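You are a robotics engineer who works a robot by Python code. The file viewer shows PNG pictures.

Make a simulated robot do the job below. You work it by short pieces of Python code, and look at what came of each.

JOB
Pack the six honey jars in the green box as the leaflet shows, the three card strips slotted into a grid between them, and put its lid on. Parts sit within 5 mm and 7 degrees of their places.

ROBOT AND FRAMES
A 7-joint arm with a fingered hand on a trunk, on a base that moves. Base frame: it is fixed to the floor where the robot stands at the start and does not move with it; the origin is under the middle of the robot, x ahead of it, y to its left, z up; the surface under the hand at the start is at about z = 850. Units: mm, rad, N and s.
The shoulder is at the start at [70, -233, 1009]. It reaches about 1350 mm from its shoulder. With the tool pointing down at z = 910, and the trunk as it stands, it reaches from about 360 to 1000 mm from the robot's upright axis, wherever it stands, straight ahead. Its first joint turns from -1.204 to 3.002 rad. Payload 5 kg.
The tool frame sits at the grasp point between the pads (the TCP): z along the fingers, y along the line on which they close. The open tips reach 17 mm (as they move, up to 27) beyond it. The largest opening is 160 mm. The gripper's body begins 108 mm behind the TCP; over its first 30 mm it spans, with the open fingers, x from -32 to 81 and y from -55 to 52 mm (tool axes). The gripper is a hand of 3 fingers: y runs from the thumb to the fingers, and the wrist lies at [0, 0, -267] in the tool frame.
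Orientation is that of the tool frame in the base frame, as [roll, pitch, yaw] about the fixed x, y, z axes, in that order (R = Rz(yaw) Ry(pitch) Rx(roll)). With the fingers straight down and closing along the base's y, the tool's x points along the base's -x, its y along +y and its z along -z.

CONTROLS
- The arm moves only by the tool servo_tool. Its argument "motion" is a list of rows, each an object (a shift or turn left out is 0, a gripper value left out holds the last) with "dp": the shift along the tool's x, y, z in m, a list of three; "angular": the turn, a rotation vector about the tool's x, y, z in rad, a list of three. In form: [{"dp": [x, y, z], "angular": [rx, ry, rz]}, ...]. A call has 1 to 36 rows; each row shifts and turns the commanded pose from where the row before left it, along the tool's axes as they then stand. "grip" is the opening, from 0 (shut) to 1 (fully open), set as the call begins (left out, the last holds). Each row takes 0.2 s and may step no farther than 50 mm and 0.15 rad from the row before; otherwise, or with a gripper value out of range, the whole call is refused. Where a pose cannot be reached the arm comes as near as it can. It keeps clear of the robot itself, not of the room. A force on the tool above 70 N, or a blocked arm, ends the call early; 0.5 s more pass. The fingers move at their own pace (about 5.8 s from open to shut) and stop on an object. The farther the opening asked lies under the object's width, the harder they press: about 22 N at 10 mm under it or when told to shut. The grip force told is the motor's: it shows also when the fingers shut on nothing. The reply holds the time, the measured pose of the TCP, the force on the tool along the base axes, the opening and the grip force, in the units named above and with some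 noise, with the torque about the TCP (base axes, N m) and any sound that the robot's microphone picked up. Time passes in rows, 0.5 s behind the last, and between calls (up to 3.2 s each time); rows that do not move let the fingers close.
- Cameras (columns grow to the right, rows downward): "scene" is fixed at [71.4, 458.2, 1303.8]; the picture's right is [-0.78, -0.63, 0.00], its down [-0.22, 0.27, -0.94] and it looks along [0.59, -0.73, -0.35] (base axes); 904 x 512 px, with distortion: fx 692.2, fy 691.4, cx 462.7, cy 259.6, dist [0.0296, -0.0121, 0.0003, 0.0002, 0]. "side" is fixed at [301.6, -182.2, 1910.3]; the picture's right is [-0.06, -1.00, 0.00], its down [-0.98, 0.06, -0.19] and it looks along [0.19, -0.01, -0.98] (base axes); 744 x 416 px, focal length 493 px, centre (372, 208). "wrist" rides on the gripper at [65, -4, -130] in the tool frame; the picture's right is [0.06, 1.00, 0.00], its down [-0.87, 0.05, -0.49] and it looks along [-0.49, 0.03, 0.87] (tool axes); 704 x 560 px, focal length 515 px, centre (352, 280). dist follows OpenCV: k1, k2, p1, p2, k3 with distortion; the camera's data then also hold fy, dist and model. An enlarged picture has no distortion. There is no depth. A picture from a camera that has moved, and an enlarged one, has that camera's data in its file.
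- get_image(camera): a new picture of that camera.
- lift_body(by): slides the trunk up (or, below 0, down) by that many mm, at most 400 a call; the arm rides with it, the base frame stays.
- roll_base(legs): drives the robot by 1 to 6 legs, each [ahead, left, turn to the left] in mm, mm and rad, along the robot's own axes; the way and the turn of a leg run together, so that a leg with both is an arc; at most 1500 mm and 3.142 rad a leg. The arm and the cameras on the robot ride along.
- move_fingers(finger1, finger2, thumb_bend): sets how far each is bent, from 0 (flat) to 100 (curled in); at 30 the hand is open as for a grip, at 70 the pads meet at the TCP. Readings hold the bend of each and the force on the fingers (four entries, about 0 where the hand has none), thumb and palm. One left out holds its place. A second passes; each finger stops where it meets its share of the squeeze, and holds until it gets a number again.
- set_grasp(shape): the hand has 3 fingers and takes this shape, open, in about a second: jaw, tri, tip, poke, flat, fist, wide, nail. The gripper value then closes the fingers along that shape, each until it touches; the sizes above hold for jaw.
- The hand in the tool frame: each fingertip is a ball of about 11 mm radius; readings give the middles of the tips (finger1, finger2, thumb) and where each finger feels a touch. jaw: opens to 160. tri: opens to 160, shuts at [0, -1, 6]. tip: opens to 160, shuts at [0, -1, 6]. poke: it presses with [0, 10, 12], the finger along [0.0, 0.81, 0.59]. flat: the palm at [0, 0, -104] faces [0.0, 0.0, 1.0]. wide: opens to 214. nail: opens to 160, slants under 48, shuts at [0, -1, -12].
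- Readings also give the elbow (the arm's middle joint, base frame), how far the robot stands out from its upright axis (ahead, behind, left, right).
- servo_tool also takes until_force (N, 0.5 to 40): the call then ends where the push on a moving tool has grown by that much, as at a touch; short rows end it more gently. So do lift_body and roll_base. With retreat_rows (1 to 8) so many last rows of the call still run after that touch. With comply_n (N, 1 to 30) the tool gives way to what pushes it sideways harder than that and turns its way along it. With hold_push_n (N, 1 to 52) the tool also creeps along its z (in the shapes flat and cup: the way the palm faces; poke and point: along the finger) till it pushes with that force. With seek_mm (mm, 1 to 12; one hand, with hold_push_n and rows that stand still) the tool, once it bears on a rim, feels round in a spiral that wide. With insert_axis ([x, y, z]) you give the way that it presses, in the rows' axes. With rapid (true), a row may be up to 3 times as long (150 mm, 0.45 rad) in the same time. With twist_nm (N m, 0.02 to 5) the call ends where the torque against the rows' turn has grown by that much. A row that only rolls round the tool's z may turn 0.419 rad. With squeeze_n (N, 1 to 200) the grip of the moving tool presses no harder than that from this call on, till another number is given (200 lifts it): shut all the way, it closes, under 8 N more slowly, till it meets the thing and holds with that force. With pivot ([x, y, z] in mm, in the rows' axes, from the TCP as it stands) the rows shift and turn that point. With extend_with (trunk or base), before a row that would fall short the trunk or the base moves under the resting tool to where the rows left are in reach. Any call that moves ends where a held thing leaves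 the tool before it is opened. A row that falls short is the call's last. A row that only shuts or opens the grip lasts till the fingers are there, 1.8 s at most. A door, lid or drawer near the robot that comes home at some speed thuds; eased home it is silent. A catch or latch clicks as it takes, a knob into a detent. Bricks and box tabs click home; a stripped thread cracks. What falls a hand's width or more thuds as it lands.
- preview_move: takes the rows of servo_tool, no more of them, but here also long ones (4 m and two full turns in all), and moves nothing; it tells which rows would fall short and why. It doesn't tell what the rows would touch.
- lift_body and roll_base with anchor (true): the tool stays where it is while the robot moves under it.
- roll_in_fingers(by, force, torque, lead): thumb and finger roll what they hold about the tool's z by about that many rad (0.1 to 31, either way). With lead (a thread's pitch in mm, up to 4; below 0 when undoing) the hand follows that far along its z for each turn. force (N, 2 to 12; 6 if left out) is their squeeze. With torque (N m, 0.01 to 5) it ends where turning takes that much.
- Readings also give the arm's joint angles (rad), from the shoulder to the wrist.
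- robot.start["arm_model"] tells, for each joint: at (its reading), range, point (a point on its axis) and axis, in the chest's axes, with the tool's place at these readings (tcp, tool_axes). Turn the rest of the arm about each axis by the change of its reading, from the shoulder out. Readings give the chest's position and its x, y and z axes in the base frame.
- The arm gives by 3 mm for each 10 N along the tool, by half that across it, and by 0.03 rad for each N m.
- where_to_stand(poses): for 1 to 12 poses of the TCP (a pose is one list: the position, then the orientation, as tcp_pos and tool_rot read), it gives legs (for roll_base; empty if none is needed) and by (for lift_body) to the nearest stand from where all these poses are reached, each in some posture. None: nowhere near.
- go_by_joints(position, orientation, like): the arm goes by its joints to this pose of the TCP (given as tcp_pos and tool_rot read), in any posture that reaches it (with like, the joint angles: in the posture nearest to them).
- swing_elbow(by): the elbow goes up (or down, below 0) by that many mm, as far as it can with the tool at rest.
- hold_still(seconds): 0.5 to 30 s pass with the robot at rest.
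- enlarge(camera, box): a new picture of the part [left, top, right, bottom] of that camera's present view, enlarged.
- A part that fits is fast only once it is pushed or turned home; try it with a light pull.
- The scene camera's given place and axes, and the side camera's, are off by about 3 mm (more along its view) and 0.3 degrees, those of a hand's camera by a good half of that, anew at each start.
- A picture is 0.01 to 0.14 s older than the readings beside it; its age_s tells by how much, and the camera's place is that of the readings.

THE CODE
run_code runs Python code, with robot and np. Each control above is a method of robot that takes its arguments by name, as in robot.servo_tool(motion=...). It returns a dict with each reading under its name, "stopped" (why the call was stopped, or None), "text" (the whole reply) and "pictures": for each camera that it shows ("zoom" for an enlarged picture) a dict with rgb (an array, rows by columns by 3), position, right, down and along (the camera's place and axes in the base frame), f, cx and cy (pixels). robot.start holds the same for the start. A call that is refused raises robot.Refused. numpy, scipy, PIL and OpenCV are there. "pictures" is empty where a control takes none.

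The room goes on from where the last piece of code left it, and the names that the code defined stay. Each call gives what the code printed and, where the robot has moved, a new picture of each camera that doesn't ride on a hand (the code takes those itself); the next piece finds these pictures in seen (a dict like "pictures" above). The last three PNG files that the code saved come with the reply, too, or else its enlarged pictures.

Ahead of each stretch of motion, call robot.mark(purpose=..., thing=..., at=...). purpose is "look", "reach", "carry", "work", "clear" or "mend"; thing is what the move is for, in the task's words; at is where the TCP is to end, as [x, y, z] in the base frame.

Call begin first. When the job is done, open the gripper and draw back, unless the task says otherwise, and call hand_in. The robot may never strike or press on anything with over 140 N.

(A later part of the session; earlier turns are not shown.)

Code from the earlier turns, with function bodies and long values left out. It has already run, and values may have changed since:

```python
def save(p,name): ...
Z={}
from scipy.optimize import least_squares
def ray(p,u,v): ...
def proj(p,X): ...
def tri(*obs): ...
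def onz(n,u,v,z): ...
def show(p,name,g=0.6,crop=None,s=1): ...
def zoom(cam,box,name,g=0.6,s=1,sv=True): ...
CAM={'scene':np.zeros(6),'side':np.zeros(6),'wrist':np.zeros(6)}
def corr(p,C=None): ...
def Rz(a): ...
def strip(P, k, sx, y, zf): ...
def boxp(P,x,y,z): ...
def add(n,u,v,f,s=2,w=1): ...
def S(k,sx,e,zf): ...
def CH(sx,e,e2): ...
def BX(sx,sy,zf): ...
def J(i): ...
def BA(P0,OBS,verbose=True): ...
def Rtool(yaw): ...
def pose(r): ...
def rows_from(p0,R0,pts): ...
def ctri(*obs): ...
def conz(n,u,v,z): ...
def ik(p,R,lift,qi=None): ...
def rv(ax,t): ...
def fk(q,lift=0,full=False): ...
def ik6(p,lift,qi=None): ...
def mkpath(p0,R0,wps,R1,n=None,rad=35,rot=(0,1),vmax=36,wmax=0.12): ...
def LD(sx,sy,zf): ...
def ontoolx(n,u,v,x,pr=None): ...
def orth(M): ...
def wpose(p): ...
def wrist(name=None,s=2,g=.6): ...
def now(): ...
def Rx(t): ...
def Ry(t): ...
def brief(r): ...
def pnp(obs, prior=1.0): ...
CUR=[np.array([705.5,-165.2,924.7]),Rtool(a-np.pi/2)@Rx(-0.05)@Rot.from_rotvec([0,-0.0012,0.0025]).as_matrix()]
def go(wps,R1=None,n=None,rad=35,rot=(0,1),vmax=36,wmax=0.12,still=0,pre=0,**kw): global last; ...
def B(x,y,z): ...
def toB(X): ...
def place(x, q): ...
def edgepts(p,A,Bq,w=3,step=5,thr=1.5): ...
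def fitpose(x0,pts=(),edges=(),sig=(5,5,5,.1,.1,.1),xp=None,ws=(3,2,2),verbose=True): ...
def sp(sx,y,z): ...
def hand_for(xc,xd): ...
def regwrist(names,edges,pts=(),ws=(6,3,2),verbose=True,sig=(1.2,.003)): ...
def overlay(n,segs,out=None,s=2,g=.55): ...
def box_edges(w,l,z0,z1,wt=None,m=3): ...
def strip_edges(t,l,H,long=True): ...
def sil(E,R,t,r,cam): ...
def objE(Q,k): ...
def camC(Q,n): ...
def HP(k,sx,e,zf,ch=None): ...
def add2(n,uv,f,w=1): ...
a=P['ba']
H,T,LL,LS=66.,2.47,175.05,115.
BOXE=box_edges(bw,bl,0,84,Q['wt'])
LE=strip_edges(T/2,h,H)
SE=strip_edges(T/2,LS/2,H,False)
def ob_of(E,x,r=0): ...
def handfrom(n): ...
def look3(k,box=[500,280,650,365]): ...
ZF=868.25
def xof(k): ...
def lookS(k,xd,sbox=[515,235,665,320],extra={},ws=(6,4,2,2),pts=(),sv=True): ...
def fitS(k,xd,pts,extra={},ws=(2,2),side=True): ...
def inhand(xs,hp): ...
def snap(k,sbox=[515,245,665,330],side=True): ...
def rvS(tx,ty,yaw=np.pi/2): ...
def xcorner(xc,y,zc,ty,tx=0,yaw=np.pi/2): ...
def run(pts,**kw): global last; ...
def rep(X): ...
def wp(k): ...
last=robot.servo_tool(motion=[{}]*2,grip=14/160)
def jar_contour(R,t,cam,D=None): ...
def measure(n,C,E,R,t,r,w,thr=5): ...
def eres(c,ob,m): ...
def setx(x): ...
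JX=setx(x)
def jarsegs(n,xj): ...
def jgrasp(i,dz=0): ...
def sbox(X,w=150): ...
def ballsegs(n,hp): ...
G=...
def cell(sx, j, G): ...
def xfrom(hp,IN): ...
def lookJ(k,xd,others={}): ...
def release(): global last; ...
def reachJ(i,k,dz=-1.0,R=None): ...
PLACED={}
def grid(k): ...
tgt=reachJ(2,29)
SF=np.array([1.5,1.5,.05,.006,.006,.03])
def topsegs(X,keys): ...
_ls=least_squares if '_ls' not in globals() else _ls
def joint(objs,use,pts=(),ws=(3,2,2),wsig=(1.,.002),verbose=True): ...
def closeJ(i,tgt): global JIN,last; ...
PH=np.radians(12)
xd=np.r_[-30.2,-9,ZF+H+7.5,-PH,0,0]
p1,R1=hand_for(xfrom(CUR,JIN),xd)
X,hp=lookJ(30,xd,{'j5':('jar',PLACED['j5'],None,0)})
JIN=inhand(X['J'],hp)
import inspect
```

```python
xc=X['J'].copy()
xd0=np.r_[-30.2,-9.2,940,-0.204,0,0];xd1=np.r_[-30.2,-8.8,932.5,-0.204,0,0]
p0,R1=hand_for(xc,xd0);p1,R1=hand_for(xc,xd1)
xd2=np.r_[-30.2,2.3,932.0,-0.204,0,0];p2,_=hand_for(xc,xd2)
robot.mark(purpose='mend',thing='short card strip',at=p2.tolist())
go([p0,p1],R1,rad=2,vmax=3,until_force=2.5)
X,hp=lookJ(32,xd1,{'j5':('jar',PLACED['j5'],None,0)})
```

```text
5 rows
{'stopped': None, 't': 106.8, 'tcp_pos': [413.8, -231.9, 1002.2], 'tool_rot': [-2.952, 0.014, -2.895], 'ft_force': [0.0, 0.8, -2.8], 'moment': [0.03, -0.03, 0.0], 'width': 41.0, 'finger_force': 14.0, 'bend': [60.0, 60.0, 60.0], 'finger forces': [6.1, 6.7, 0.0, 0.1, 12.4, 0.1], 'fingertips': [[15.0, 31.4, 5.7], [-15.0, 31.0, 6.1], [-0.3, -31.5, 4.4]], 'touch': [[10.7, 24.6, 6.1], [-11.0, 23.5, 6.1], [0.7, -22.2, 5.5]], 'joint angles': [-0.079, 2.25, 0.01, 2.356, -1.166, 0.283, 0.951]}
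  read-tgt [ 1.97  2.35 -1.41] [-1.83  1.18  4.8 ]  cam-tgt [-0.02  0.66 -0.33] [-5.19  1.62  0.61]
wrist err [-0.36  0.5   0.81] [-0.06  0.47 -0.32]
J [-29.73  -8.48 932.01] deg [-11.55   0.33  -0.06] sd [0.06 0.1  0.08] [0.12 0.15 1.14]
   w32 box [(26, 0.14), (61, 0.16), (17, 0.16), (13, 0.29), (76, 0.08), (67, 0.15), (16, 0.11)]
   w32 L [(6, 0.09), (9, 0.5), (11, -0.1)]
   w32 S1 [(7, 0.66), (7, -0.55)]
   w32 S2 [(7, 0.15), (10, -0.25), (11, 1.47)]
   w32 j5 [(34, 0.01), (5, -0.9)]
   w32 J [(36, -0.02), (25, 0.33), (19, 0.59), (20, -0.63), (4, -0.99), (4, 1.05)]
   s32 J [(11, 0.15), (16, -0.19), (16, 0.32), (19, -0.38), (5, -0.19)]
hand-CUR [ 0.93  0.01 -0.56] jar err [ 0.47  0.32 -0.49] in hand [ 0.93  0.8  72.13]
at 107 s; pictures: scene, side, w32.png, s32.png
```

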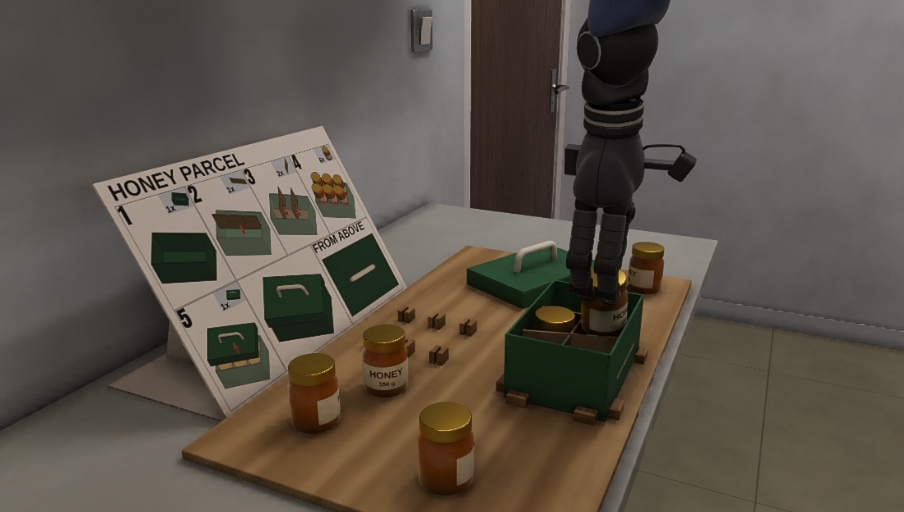

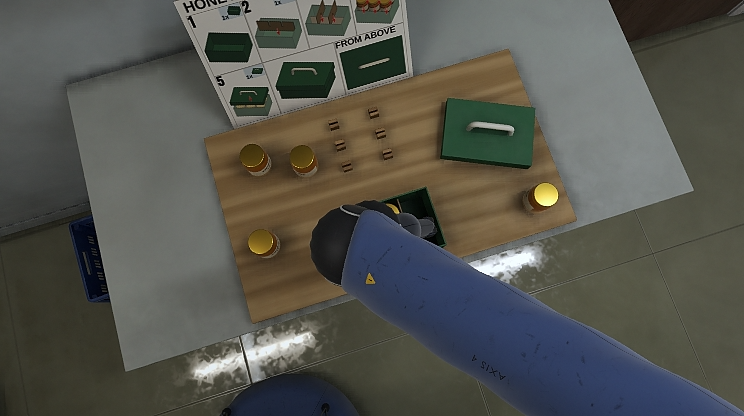

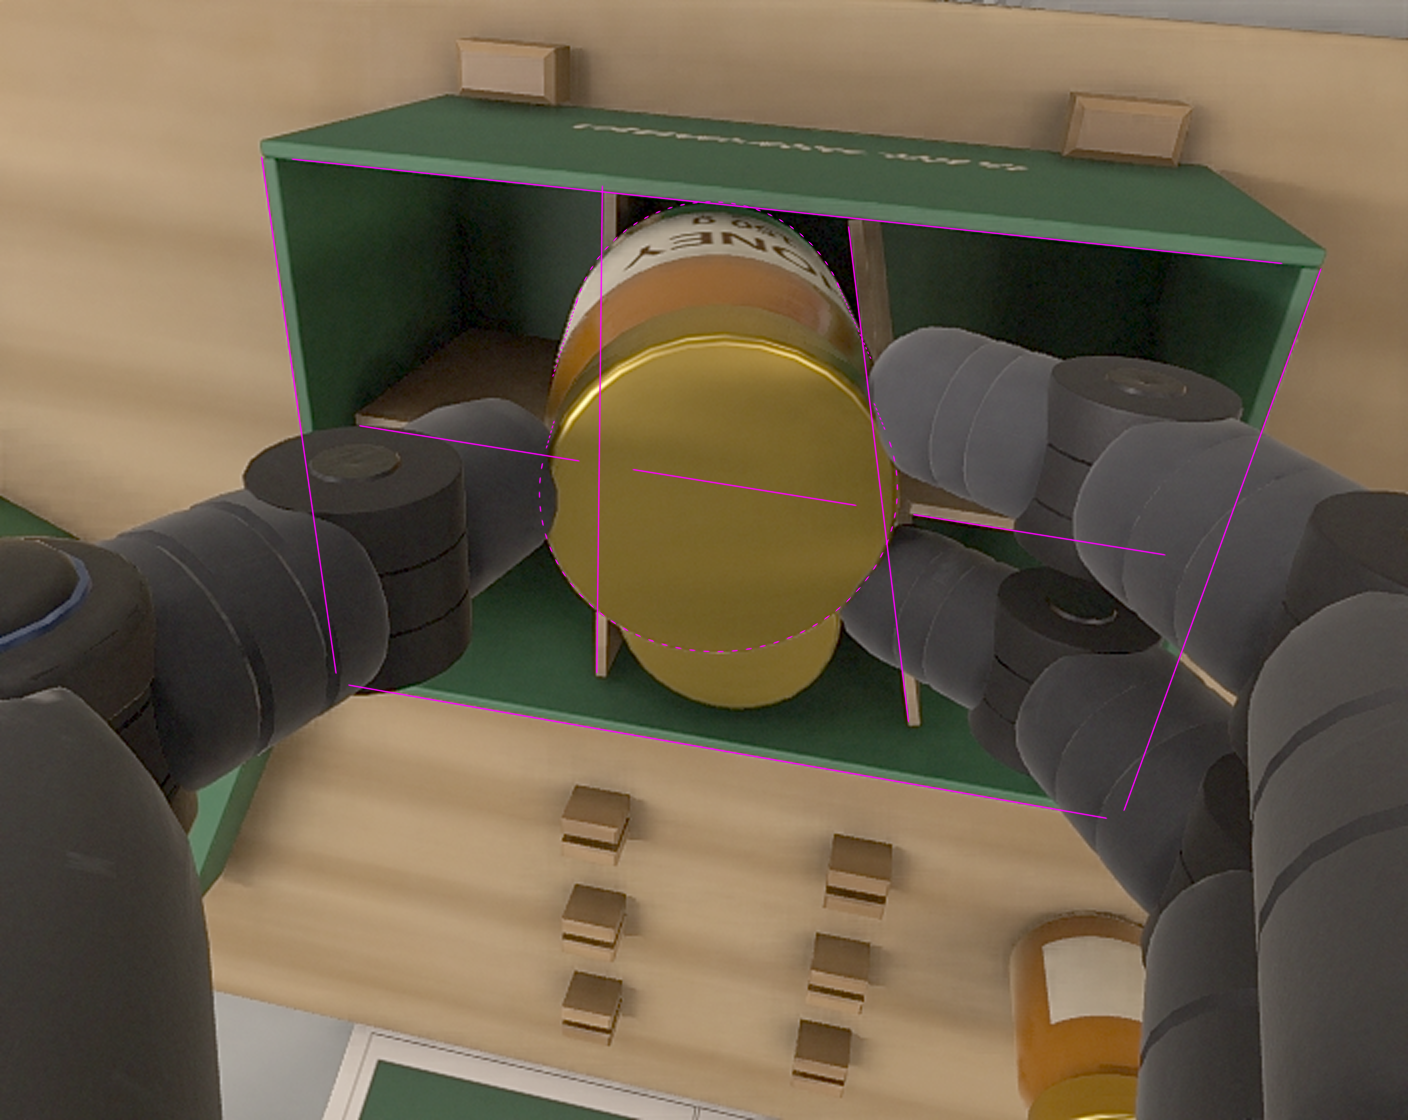

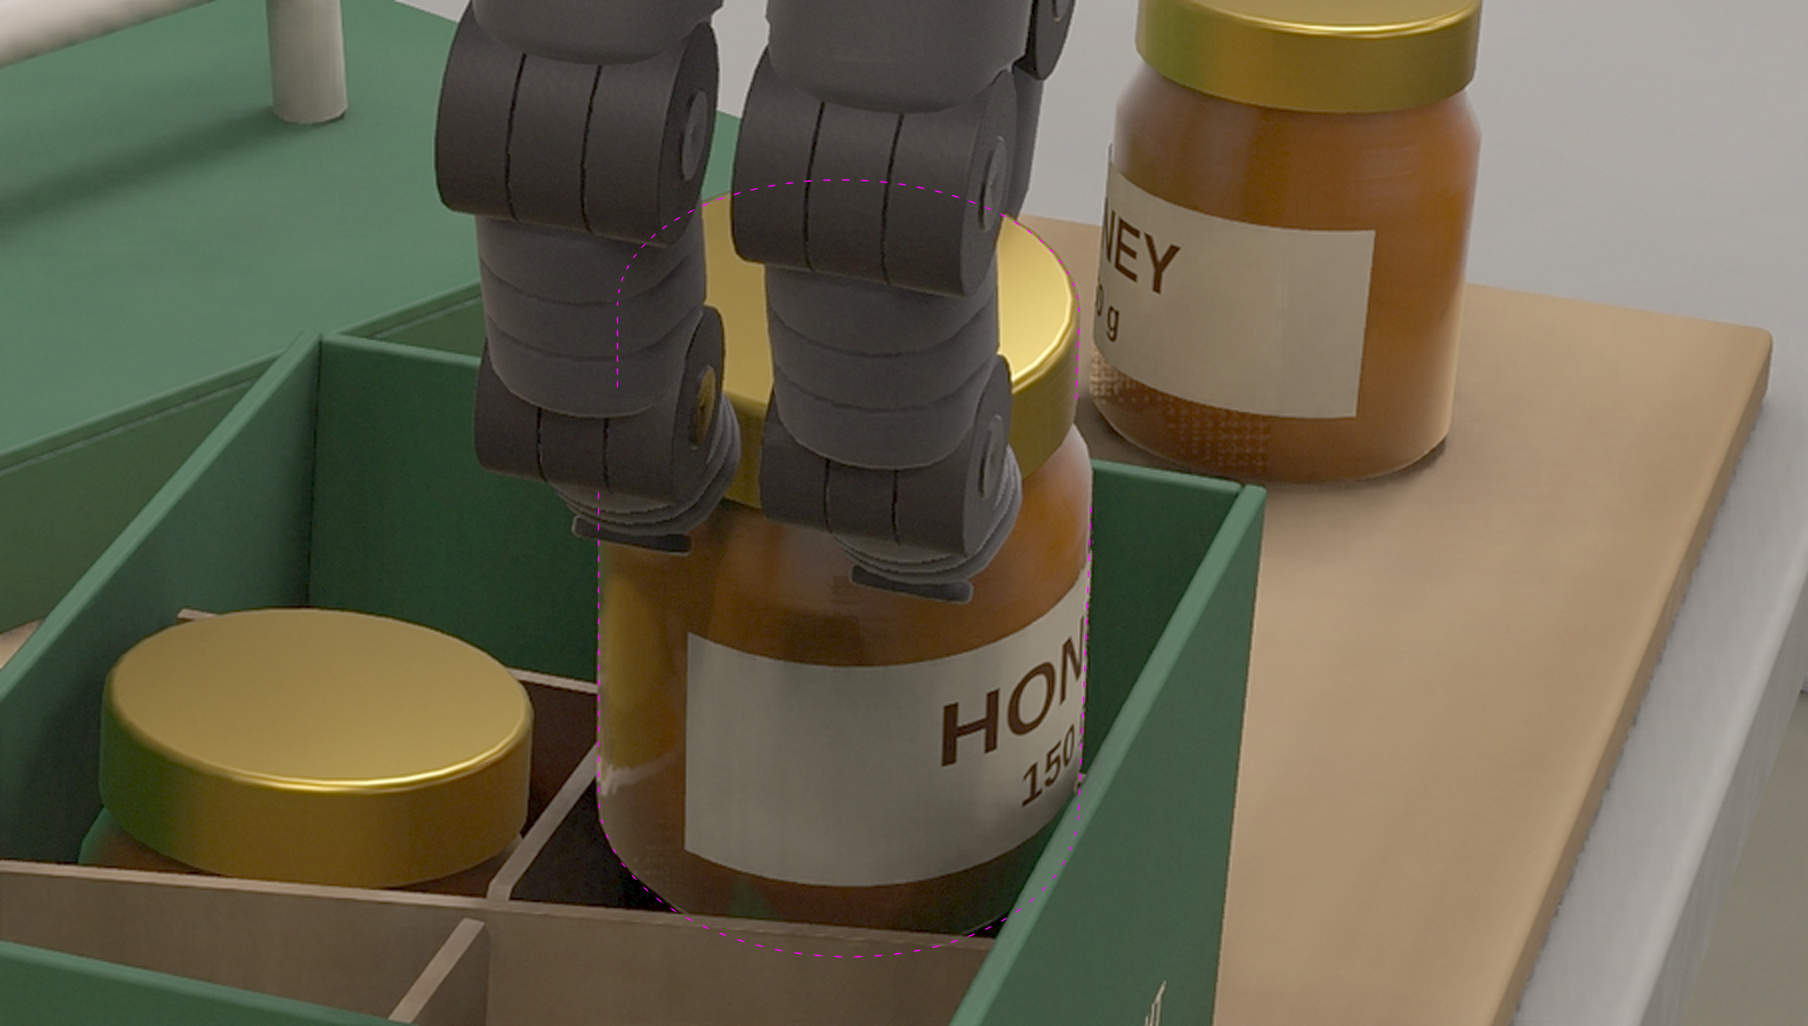

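```python
CUR[:]=hp; JIN=inhand(X['J'],hp);xc=X['J'].copy()
xd2=np.r_[-30.1,2.2,932.0,xc[3],xc[4],0];p2,R2=hand_for(xc,xd2)
go([p2],R2,vmax=2.5,until_force=2.5)
X,hp=lookJ(33,xd2,{'j5':('jar',PLACED['j5'],None,0)})
```

```text
6 rows
{'stopped': None, 't': 109.2, 'tcp_pos': [410.0, -223.0, 1003.3], 'tool_rot': [-2.954, 0.012, -2.893], 'ft_force': [-0.2, 0.3, -2.8], 'moment': [0.03, 0.03, 0.01], 'width': 40.8, 'finger_force': 14.2, 'bend': [60.0, 60.0, 60.0], 'finger forces': [6.1, 6.6, 0.1, 0.0, 12.4, 0.0], 'fingertips': [[15.0, 31.4, 5.7], [-15.0, 31.0, 6.1], [-0.3, -31.5, 4.4]], 'touch': [[10.9, 23.5, 5.7], [-11.7, 23.7, 6.5], [0.3, -21.0, 4.5]], 'joint angles': [-0.096, 2.258, 0.035, 2.368, -1.161, 0.286, 0.979]}
  read-tgt [0.21 0.74 0.26] [1.58 1.18 2.37]  cam-tgt [1.23 1.76 0.36] [ 2.79 -0.71  2.44]
wrist err [-0.33 -0.59 -0.37] [ 0.34  0.69 -2.94]
J [-29.81   2.22 932.15] deg [-11.9    0.23  -0.14] sd [0.06 0.1  0.08] [0.13 0.16 1.14]
   w33 box [(28, -0.07), (54, -0.07), (18, 0.45), (11, 0.03), (73, -0.21), (65, -0.12), (10, 0.17)]
   w33 L [(11, 0.26), (12, -0.14), (7, 0.79), (13, 0.59)]
   w33 S1 [(13, 0.41), (20, -0.39)]
   w33 S2 []
   w33 j5 [(36, -0.37)]
   w33 J [(35, -0.14), (25, 0.17), (18, 0.31), (19, -0.35), (4, -0.98), (3, 0.75)]
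   s33 J [(11, 0.41), (16, -0.2), (17, 0.13), (18, -0.59), (5, -0.38)]
hand-CUR [0.08 0.41 0.24] jar err [0.29 0.02 0.15] in hand [ 0.76  0.69 72.29]
at 109 s; pictures: scene, side, w33.png, s33.png
```

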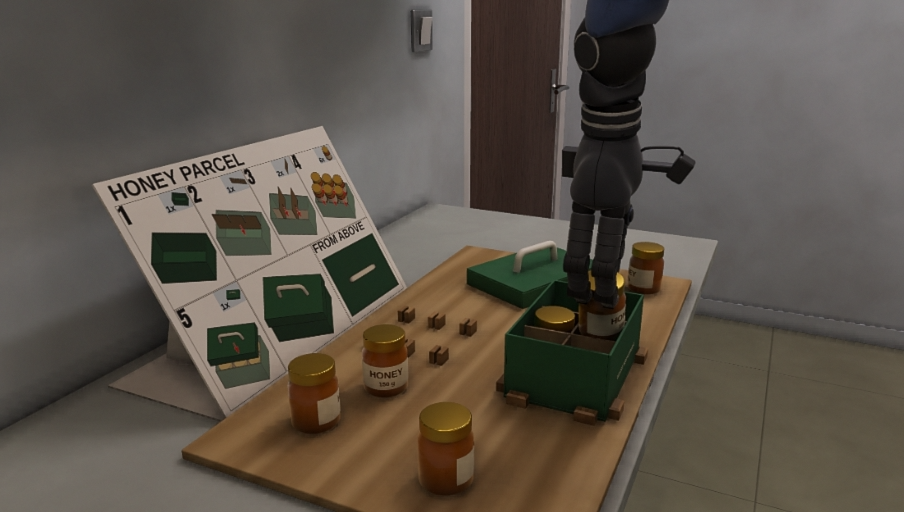

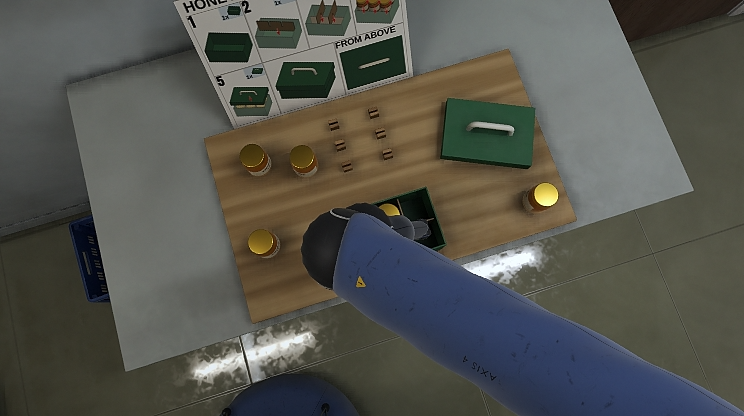

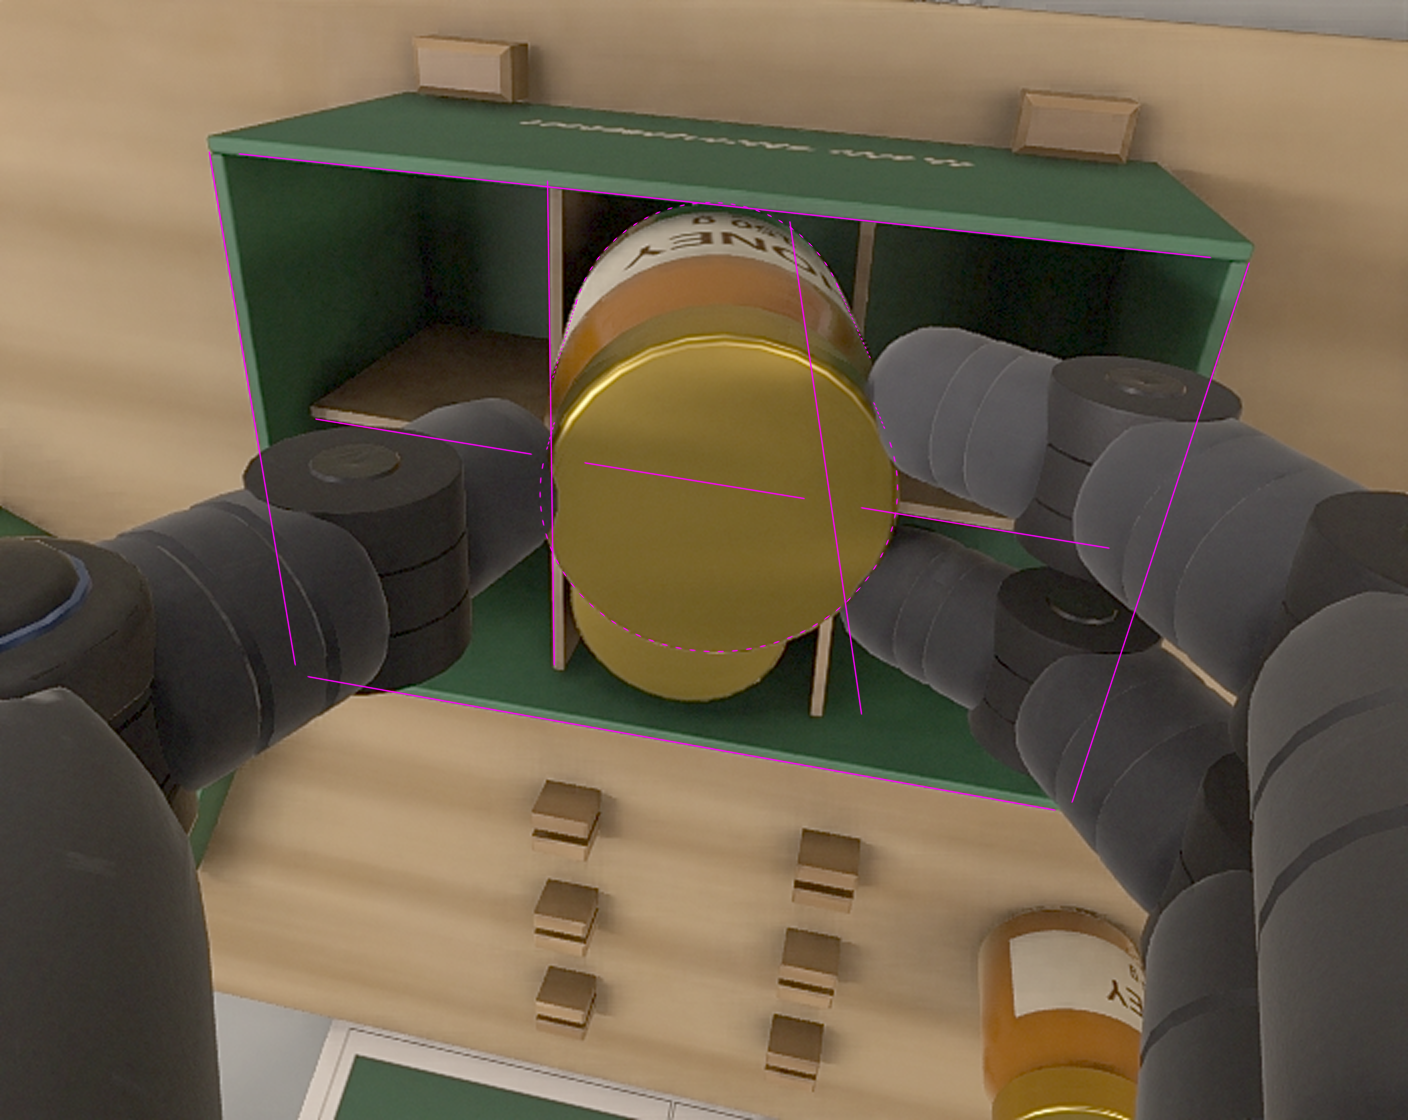

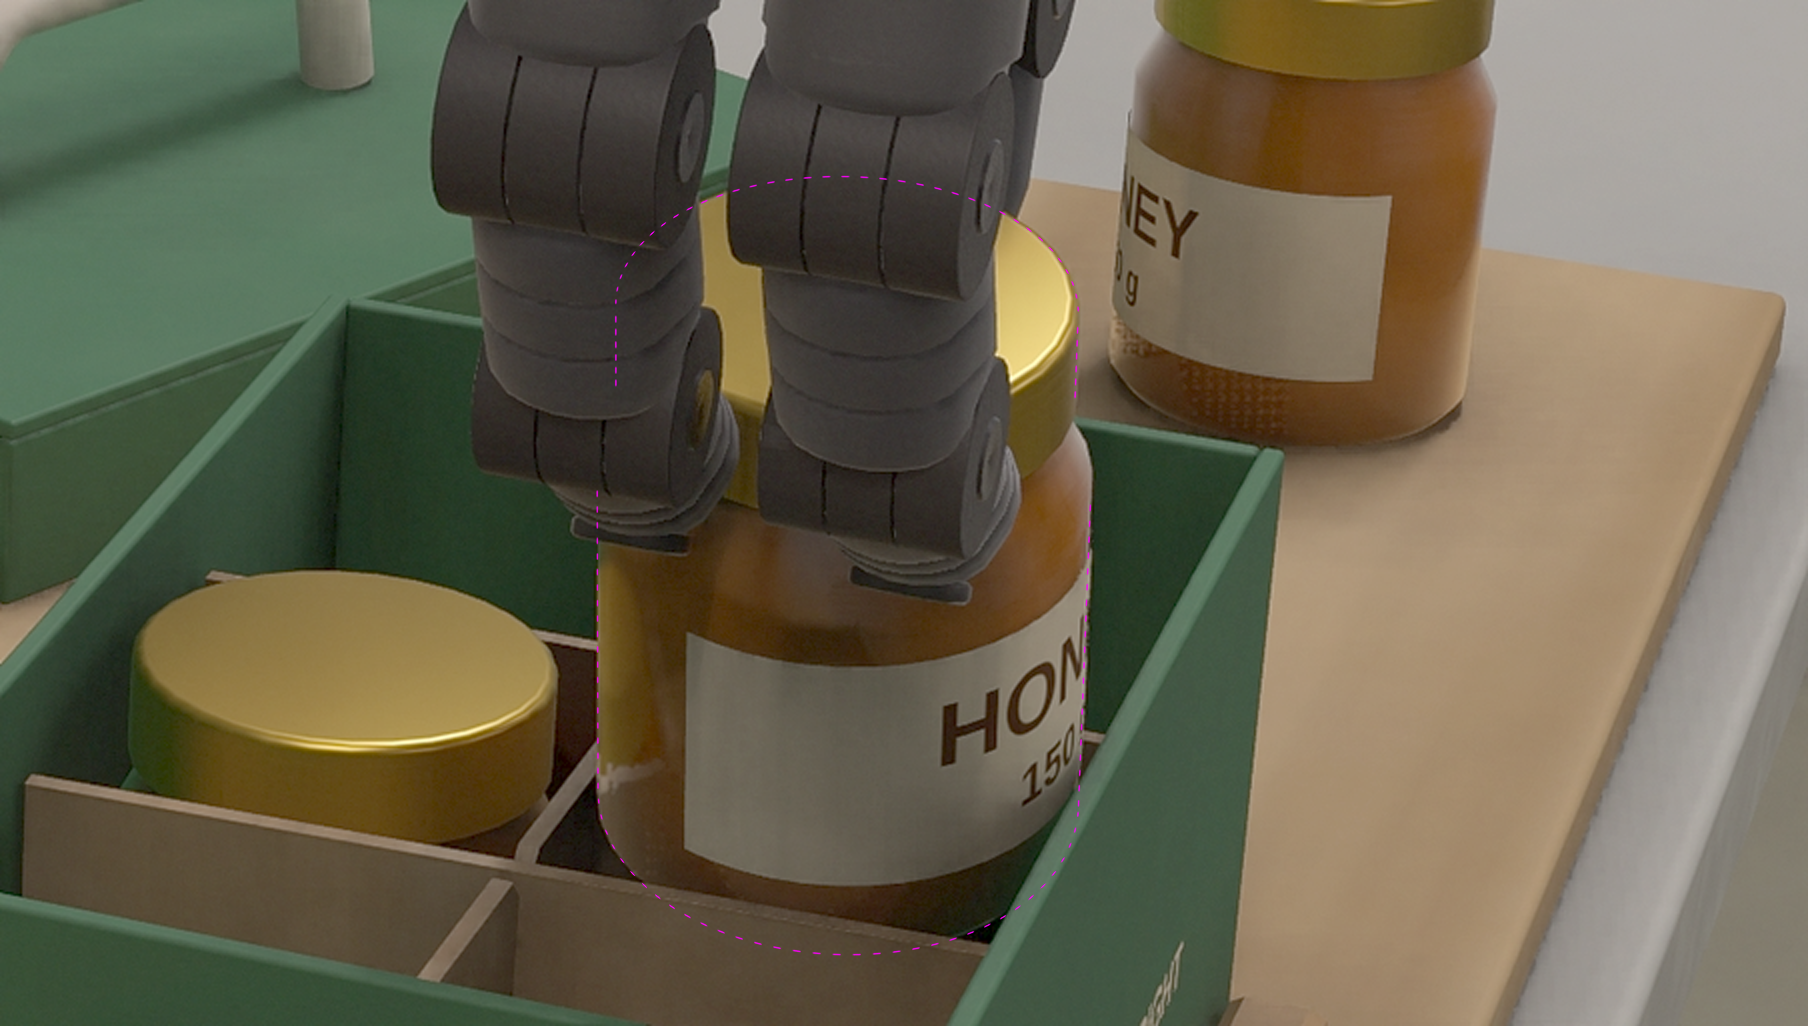

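```python
for uv in[(868,224),(817,714)]: print(conz('w33',*uv,934.25))
def gridob():
    ob={'box':(BOXE,G['box'],None,.55),'S2':(SE,G['S2'],SF,0),'L':(LE,np.r_[G['L'][:2],ZF,0,0,G['L'][5]],SF*[1,.5,1,.1,1,1],0),'S1':(SE,G['S1'],SF,0)}
    return ob
print(SF,SE if len(str(SE))<1500 else '')
```

```text
[365.76 -60.45 934.25]
[634.78 141.61 934.25]
[1.5  1.5  0.05 0.01 0.01 0.03] [array([[ -1.24, -56.5 ,  66.  ],
       [ -1.24,   0.  ,  66.  ],
       [ -1.24, -56.5 ,   0.  ],
       [ -1.24,   6.  ,   0.  ],
       [ -1.24, -57.5 ,   1.  ],
       [ -1.24,  57.5 ,   1.  ],
       [  1.24, -56.5 ,  66.  ],
       [  1.24,   0.  ,  66.  ],
       [  1.24, -56.5 ,   0.  ],
       [  1.24,   6.  ,   0.  ],
       [  1.24, -57.5 ,   1.  ],
       [  1.24,  57.5 ,   1.  ]]), array([[ -1.24,   0.  ,  66.  ],
       [ -1.24,  56.5 ,  66.  ],
       [ -1.24,  -6.  ,   0.  ],
       [ -1.24,  56.5 ,   0.  ],
       [ -1.24, -57.5 ,  65.  ],
       [ -1.24,  57.5 ,  65.  ],
       [  1.24,   0.  ,  66.  ],
       [  1.24,  56.5 ,  66.  ],
       [  1.24,  -6.  ,   0.  ],
       [  1.24,  56.5 ,   0.  ],
       [  1.24, -57.5 ,  65.  ],
       [  1.24,  57.5 ,  65.  ]]), array([[-1., -0., -0.],
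       [-1., -0., -0.],
       [-1., -0., -0.],
       [-1., -0., -0.],
       [-1., -0., -0.],
       [-1., -0., -0.],
       [ 1.,  0.,  0.],
       [ 1.,  0.,  0.],
       [ 1.,  0.,  0.],
       [ 1.,  0.,  0.],
       [ 1.,  0.,  0.],
       [ 1.,  0.,  0.]]), array([[ 0.,  0.,  1.],
       [ 0.,  0.,  1.],
       [-0., -0., -1.],
       [-0., -0., -1.],
       [-0., -1., -0.],
       [ 0.,  1.,  0.],
       [ 0.,  0.,  1.],
       [ 0.,  0.,  1.],
       [-0., -0., -1.],
       [-0., -0., -1.],
       [-0., -1., -0.],
       [ 0.,  1.,  0.]])]
at 109 s; pictures: none, as the robot has not moved
```

```python
c=corr(Z['w33'],Z['w33']['C'])
q=[toB(onz(c,u/2,v/2,934.25)) for u,v in[(868,224),(817,714)]];print(q)
G['S2'][5]=np.pi/2+np.arctan2(q[1][1]-q[0][1],q[1][0]-q[0][0]);G['S2'][1]=np.interp(0,[q[0][0],q[1][0]],[q[0][1],q[1][1]])
ob=gridob();Y=joint(ob,[(n,k) for n in['w33','s33'] for k in ob],ws=(3,2,2))
```

```text
[array([-55.7 ,  30.22, 934.25]), array([ 56.84,  34.94, 934.25])]
wrist err [-0.53 -0.71 -0.33] [ 0.31  1.15 -1.48]
S2 [ -0.2   30.95 868.23] deg [-1.    0.93 92.28] sd [0.07 0.09 0.03] [0.09 0.09 0.05]
L [ -0.7    1.65 868.25] deg [ 0.   -0.14 -1.  ] sd [0.11 0.16 0.05] [0.03 0.1  0.05]
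S1 [ -0.51 -28.99 868.24] deg [ 0.04  0.02 90.04] sd [1.5  0.35 0.04] [0.25 0.26 0.1 ]
   w33 box [(29, 0.03), (57, 0.05), (18, 0.04), (11, -0.03), (73, 0.08), (66, 0.07), (9, 0.05)]
   w33 S2 [(9, 0.13), (9, -0.16), (12, 0.19), (9, 0.11)]
   w33 L [(9, -0.0), (12, 0.01), (7, 0.01), (13, -0.13)]
   w33 S1 [(13, -0.02), (20, 0.05)]
   s33 box [(28, 0.14), (53, -0.24), (56, 0.02), (46, 0.35), (48, 0.07)]
   s33 S2 [(48, -0.02), (45, -0.03), (11, -0.0)]
   s33 L [(12, 0.03), (13, 0.04)]
   s33 S1 [(10, -0.04)]
at 109 s; pictures: none, as the robot has not moved
```

```python
for k in['S2','L','S1']: G[k]=Y[k]
hp=handfrom('w33');xc=X['J'].copy();CUR[:]=hp;JIN=inhand(xc,hp)
ws=[(2.3,929.7,11.9),(2.3,927.3,11.7),(2.2,925,9.5),(2.0,922.5,7),(1.8,920,4.5),(1.6,917,2),(1.5,913.5,0)]
zend=953.2-JIN[0][2]
ws+=[(1.5,z,0) for z in np.linspace(913.5,zend,8)[1:]]
pts=[hand_for(xc,np.r_[-30.3,y,z,-np.radians(t),0,0]) for y,z,t in ws]
robot.mark(purpose='carry',thing='honey jar',at=pts[-1][0].tolist())
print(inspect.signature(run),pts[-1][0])
run(pts,until_force=2.5)
snap(34,sbox(B(-20,0,945),170))
```

```text
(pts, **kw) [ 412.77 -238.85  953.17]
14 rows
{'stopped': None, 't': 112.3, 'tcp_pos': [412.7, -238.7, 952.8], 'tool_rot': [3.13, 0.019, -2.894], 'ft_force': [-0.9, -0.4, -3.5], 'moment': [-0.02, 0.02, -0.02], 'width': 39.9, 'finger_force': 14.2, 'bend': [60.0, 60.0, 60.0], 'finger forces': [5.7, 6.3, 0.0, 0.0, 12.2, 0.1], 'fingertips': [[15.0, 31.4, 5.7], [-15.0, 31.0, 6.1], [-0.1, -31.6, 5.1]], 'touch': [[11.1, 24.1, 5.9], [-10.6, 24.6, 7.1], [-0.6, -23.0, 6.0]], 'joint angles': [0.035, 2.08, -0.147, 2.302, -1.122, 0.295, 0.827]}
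at 112 s; pictures: scene, side, w34.png, s34.png, t34.png
```

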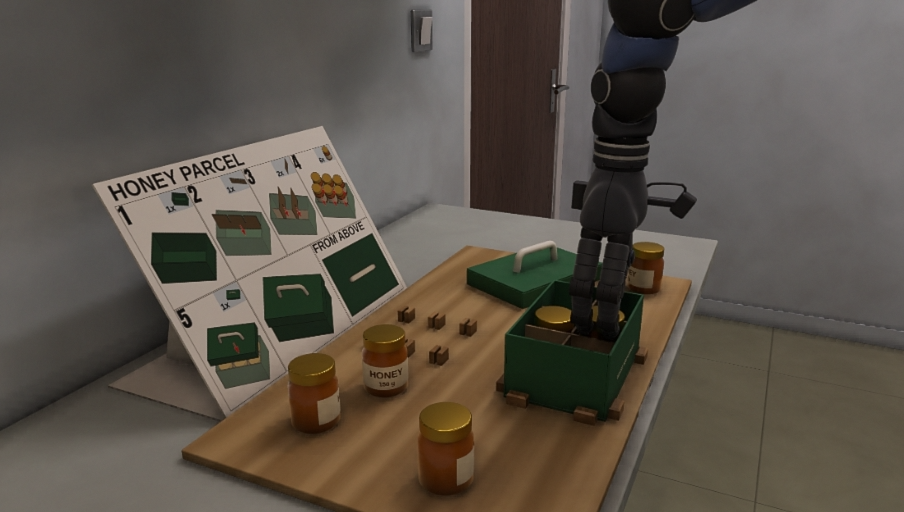

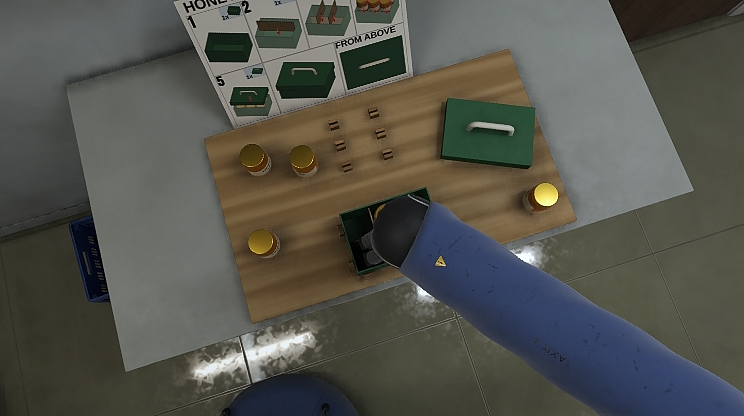

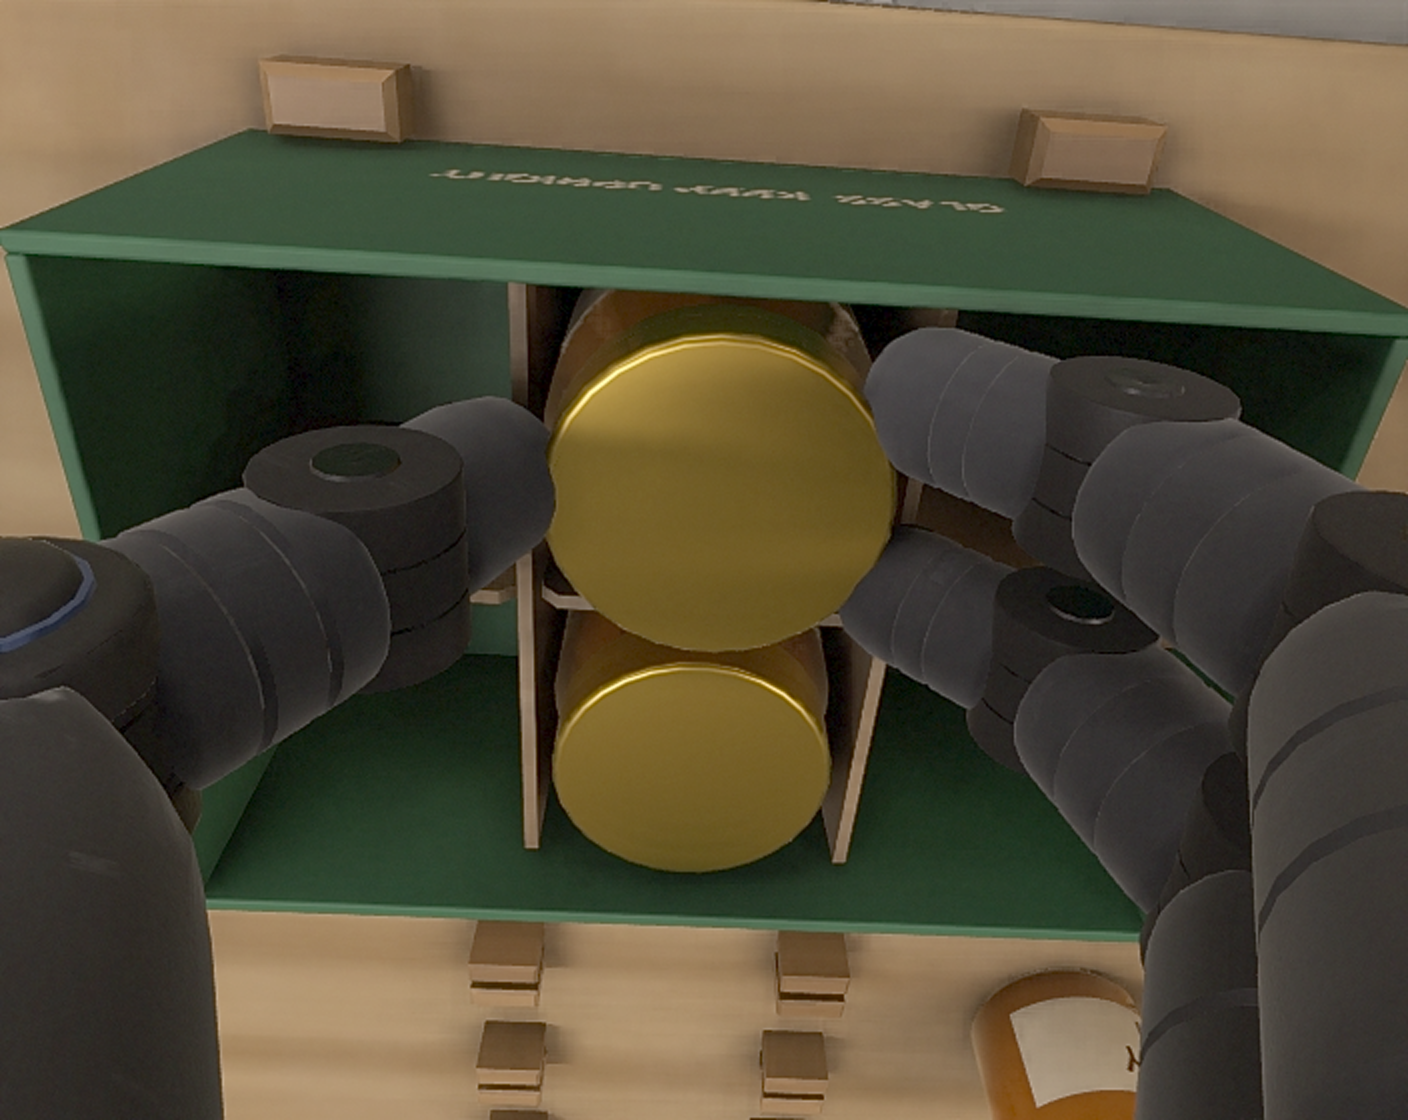

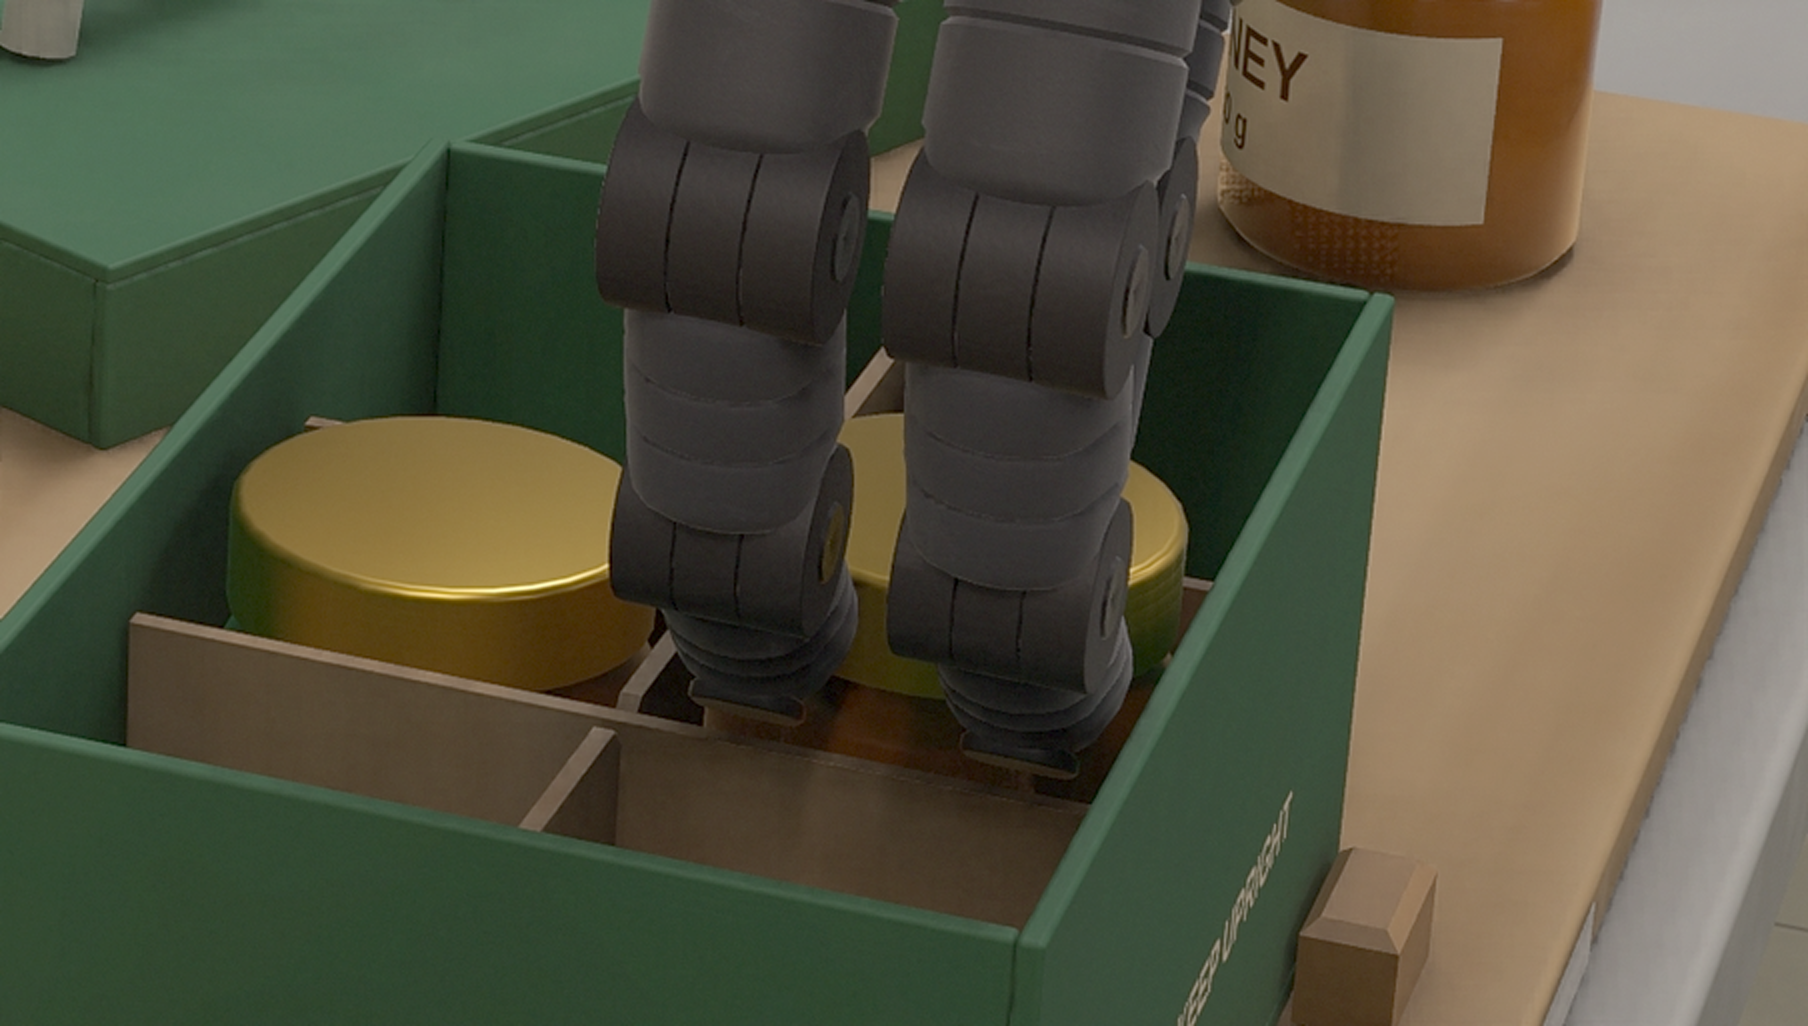

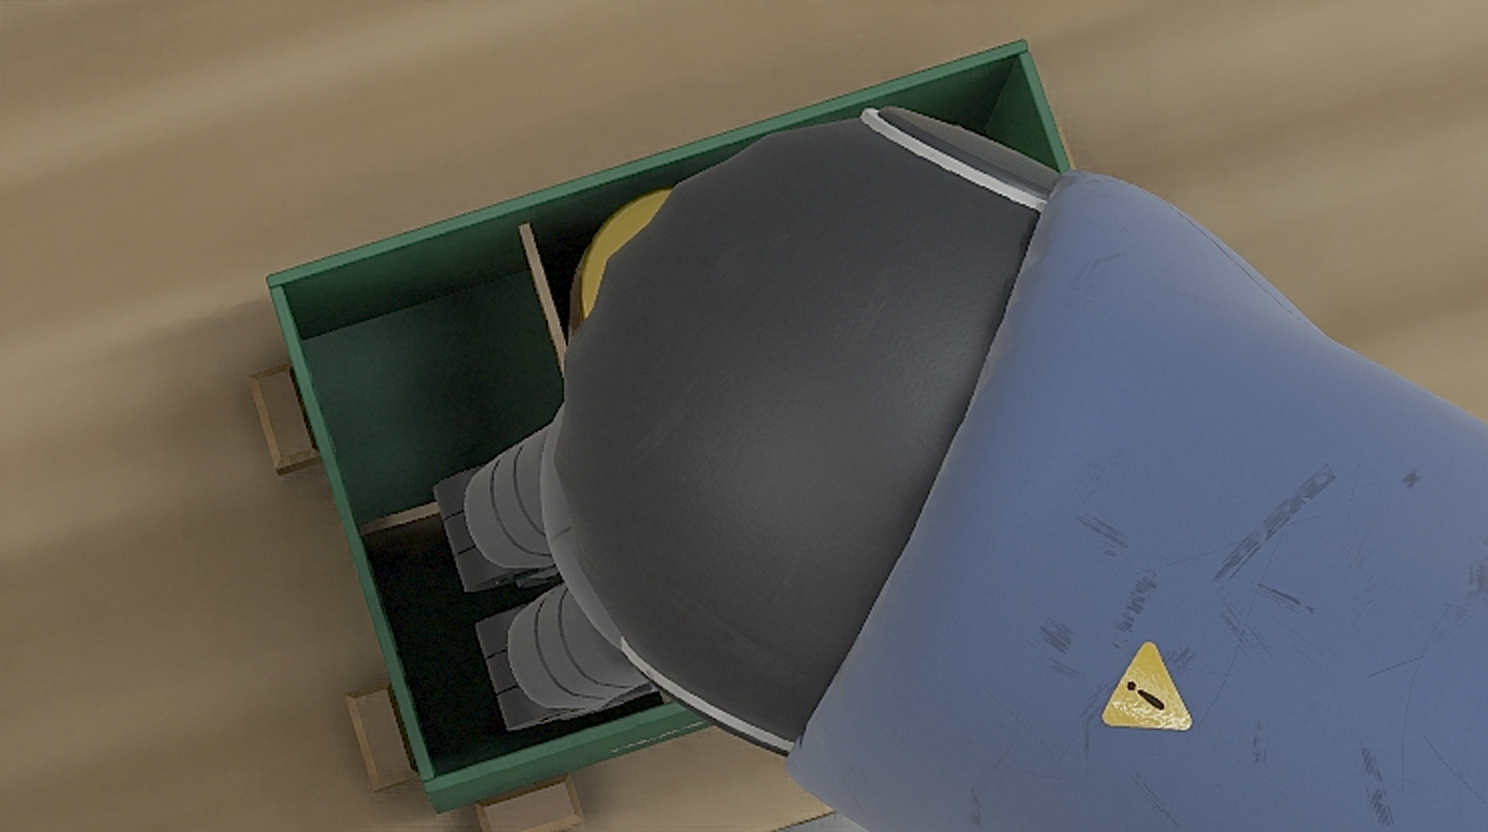

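```python
release()
PLACED['j2']=np.r_[-30.3,1.5,ZF,0,0,0]
print(JX)
tgt=reachJ('j6' if 'j6' in JX else 6,35)
G['S2'][5]=np.radians(90.5)
grid(35)
```

```text
{'stopped': None, 't': 113.7, 'tcp_pos': [412.6, -238.7, 952.9], 'tool_rot': [3.13, 0.021, -2.894], 'ft_force': [0.7, -0.1, -0.1], 'mean force': [-0.15, 0.12, -0.93], 'moment': [0.02, 0.0, 0.0], 'width': 49.0, 'finger_force': 0.0, 'bend': [58.0, 58.0, 58.0], 'finger forces': [0.1, 0.0, 0.0, 0.0, 0.1, 0.0], 'fingertips': [[15.8, 35.1, 5.9], [-14.5, 35.1, 6.4], [0.4, -36.4, 5.5]], 'joint angles': [0.035, 2.08, -0.147, 2.302, -1.122, 0.293, 0.827]}
{1: array([ 56.3 , 256.46, 864.27,   0.  ,   0.  ,   0.  ]), 2: array([ 13.8 , 165.17, 864.27,   0.  ,   0.  ,   0.  ]), 3: array([232.96, 227.52, 864.27,   0.  ,   0.  ,   0.  ]), 4: array([199.78, 130.79, 864.27,   0.  ,   0.  ,   0.  ]), 5: array([122.98, -20.5 , 864.27,   0.  ,   0.  ,   0.  ]), 6: array([ -24.43, -316.81,  864.27,    0.  ,    0.  ,    0.  ])}
20 rows
{'stopped': None, 't': 118.0, 'tcp_pos': [495.3, -545.5, 936.6], 'tool_rot': [3.121, 0.0, -2.896], 'ft_force': [0.0, -1.0, 1.0], 'moment': [-0.01, 0.01, 0.0], 'width': 62.5, 'finger_force': 0.0, 'bend': [55.0, 55.0, 54.0], 'finger forces': [0.0, 0.1, 0.0, 0.0, 0.0, 0.0], 'fingertips': [[15.1, 40.7, 5.5], [-14.9, 41.0, 5.8], [-0.2, -43.2, 4.8]], 'joint angles': [0.154, 2.077, -0.581, 1.719, -1.094, 0.449, 0.138]}
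  read-tgt [-0.43  0.8   0.03] [-0.59  0.03 -1.49]  cam-tgt [-0.77  0.31  0.66] [ 1.78  0.93 -0.63]
wrist err [ 0.4  -1.01 -0.22] [-1.66 -0.34 -0.36]
   w35 J [(42, -0.02), (28, -0.1), (20, 0.06), (20, 0.06), (6, -0.46), (6, 0.39)]
hand-tgt [-1.13  0.54  0.14] [-2.15 -0.77  0.77]
box [ -0.13   0.73 864.29] [0.   0.02 0.25]
S2 [ -0.2   29.5  868.27] [-1.96  1.97 89.44]
L [ -0.58   1.41 868.22] [-0.01 -0.02 -1.  ]
S1 [ -0.51 -28.85 868.28] [-0.03  0.02 90.03]
j5 [ 29.75   1.19 868.33] [-0.45  0.11  0.  ]
j2 [-29.83  -0.56 868.37] [-0.47  0.25 -0.  ]
[(1, -1, array([ 29.12, -58.85]), array([59.06, 57.6 ])), (1, 0, array([29.52,  1.65]), array([57.75, 58.4 ])), (1, 1, array([29.92, 61.35]), array([56.44, 56.01])), (-1, -1, array([-30.63, -58.99]), array([55.44, 57.83])), (-1, 0, array([-30.23,   1.92]), array([56.75, 59.  ])), (-1, 1, array([-29.83,  61.51]), array([58.06, 55.17]))]
at 118 s; pictures: scene, side, w35.png, s35.png, t35.png
```

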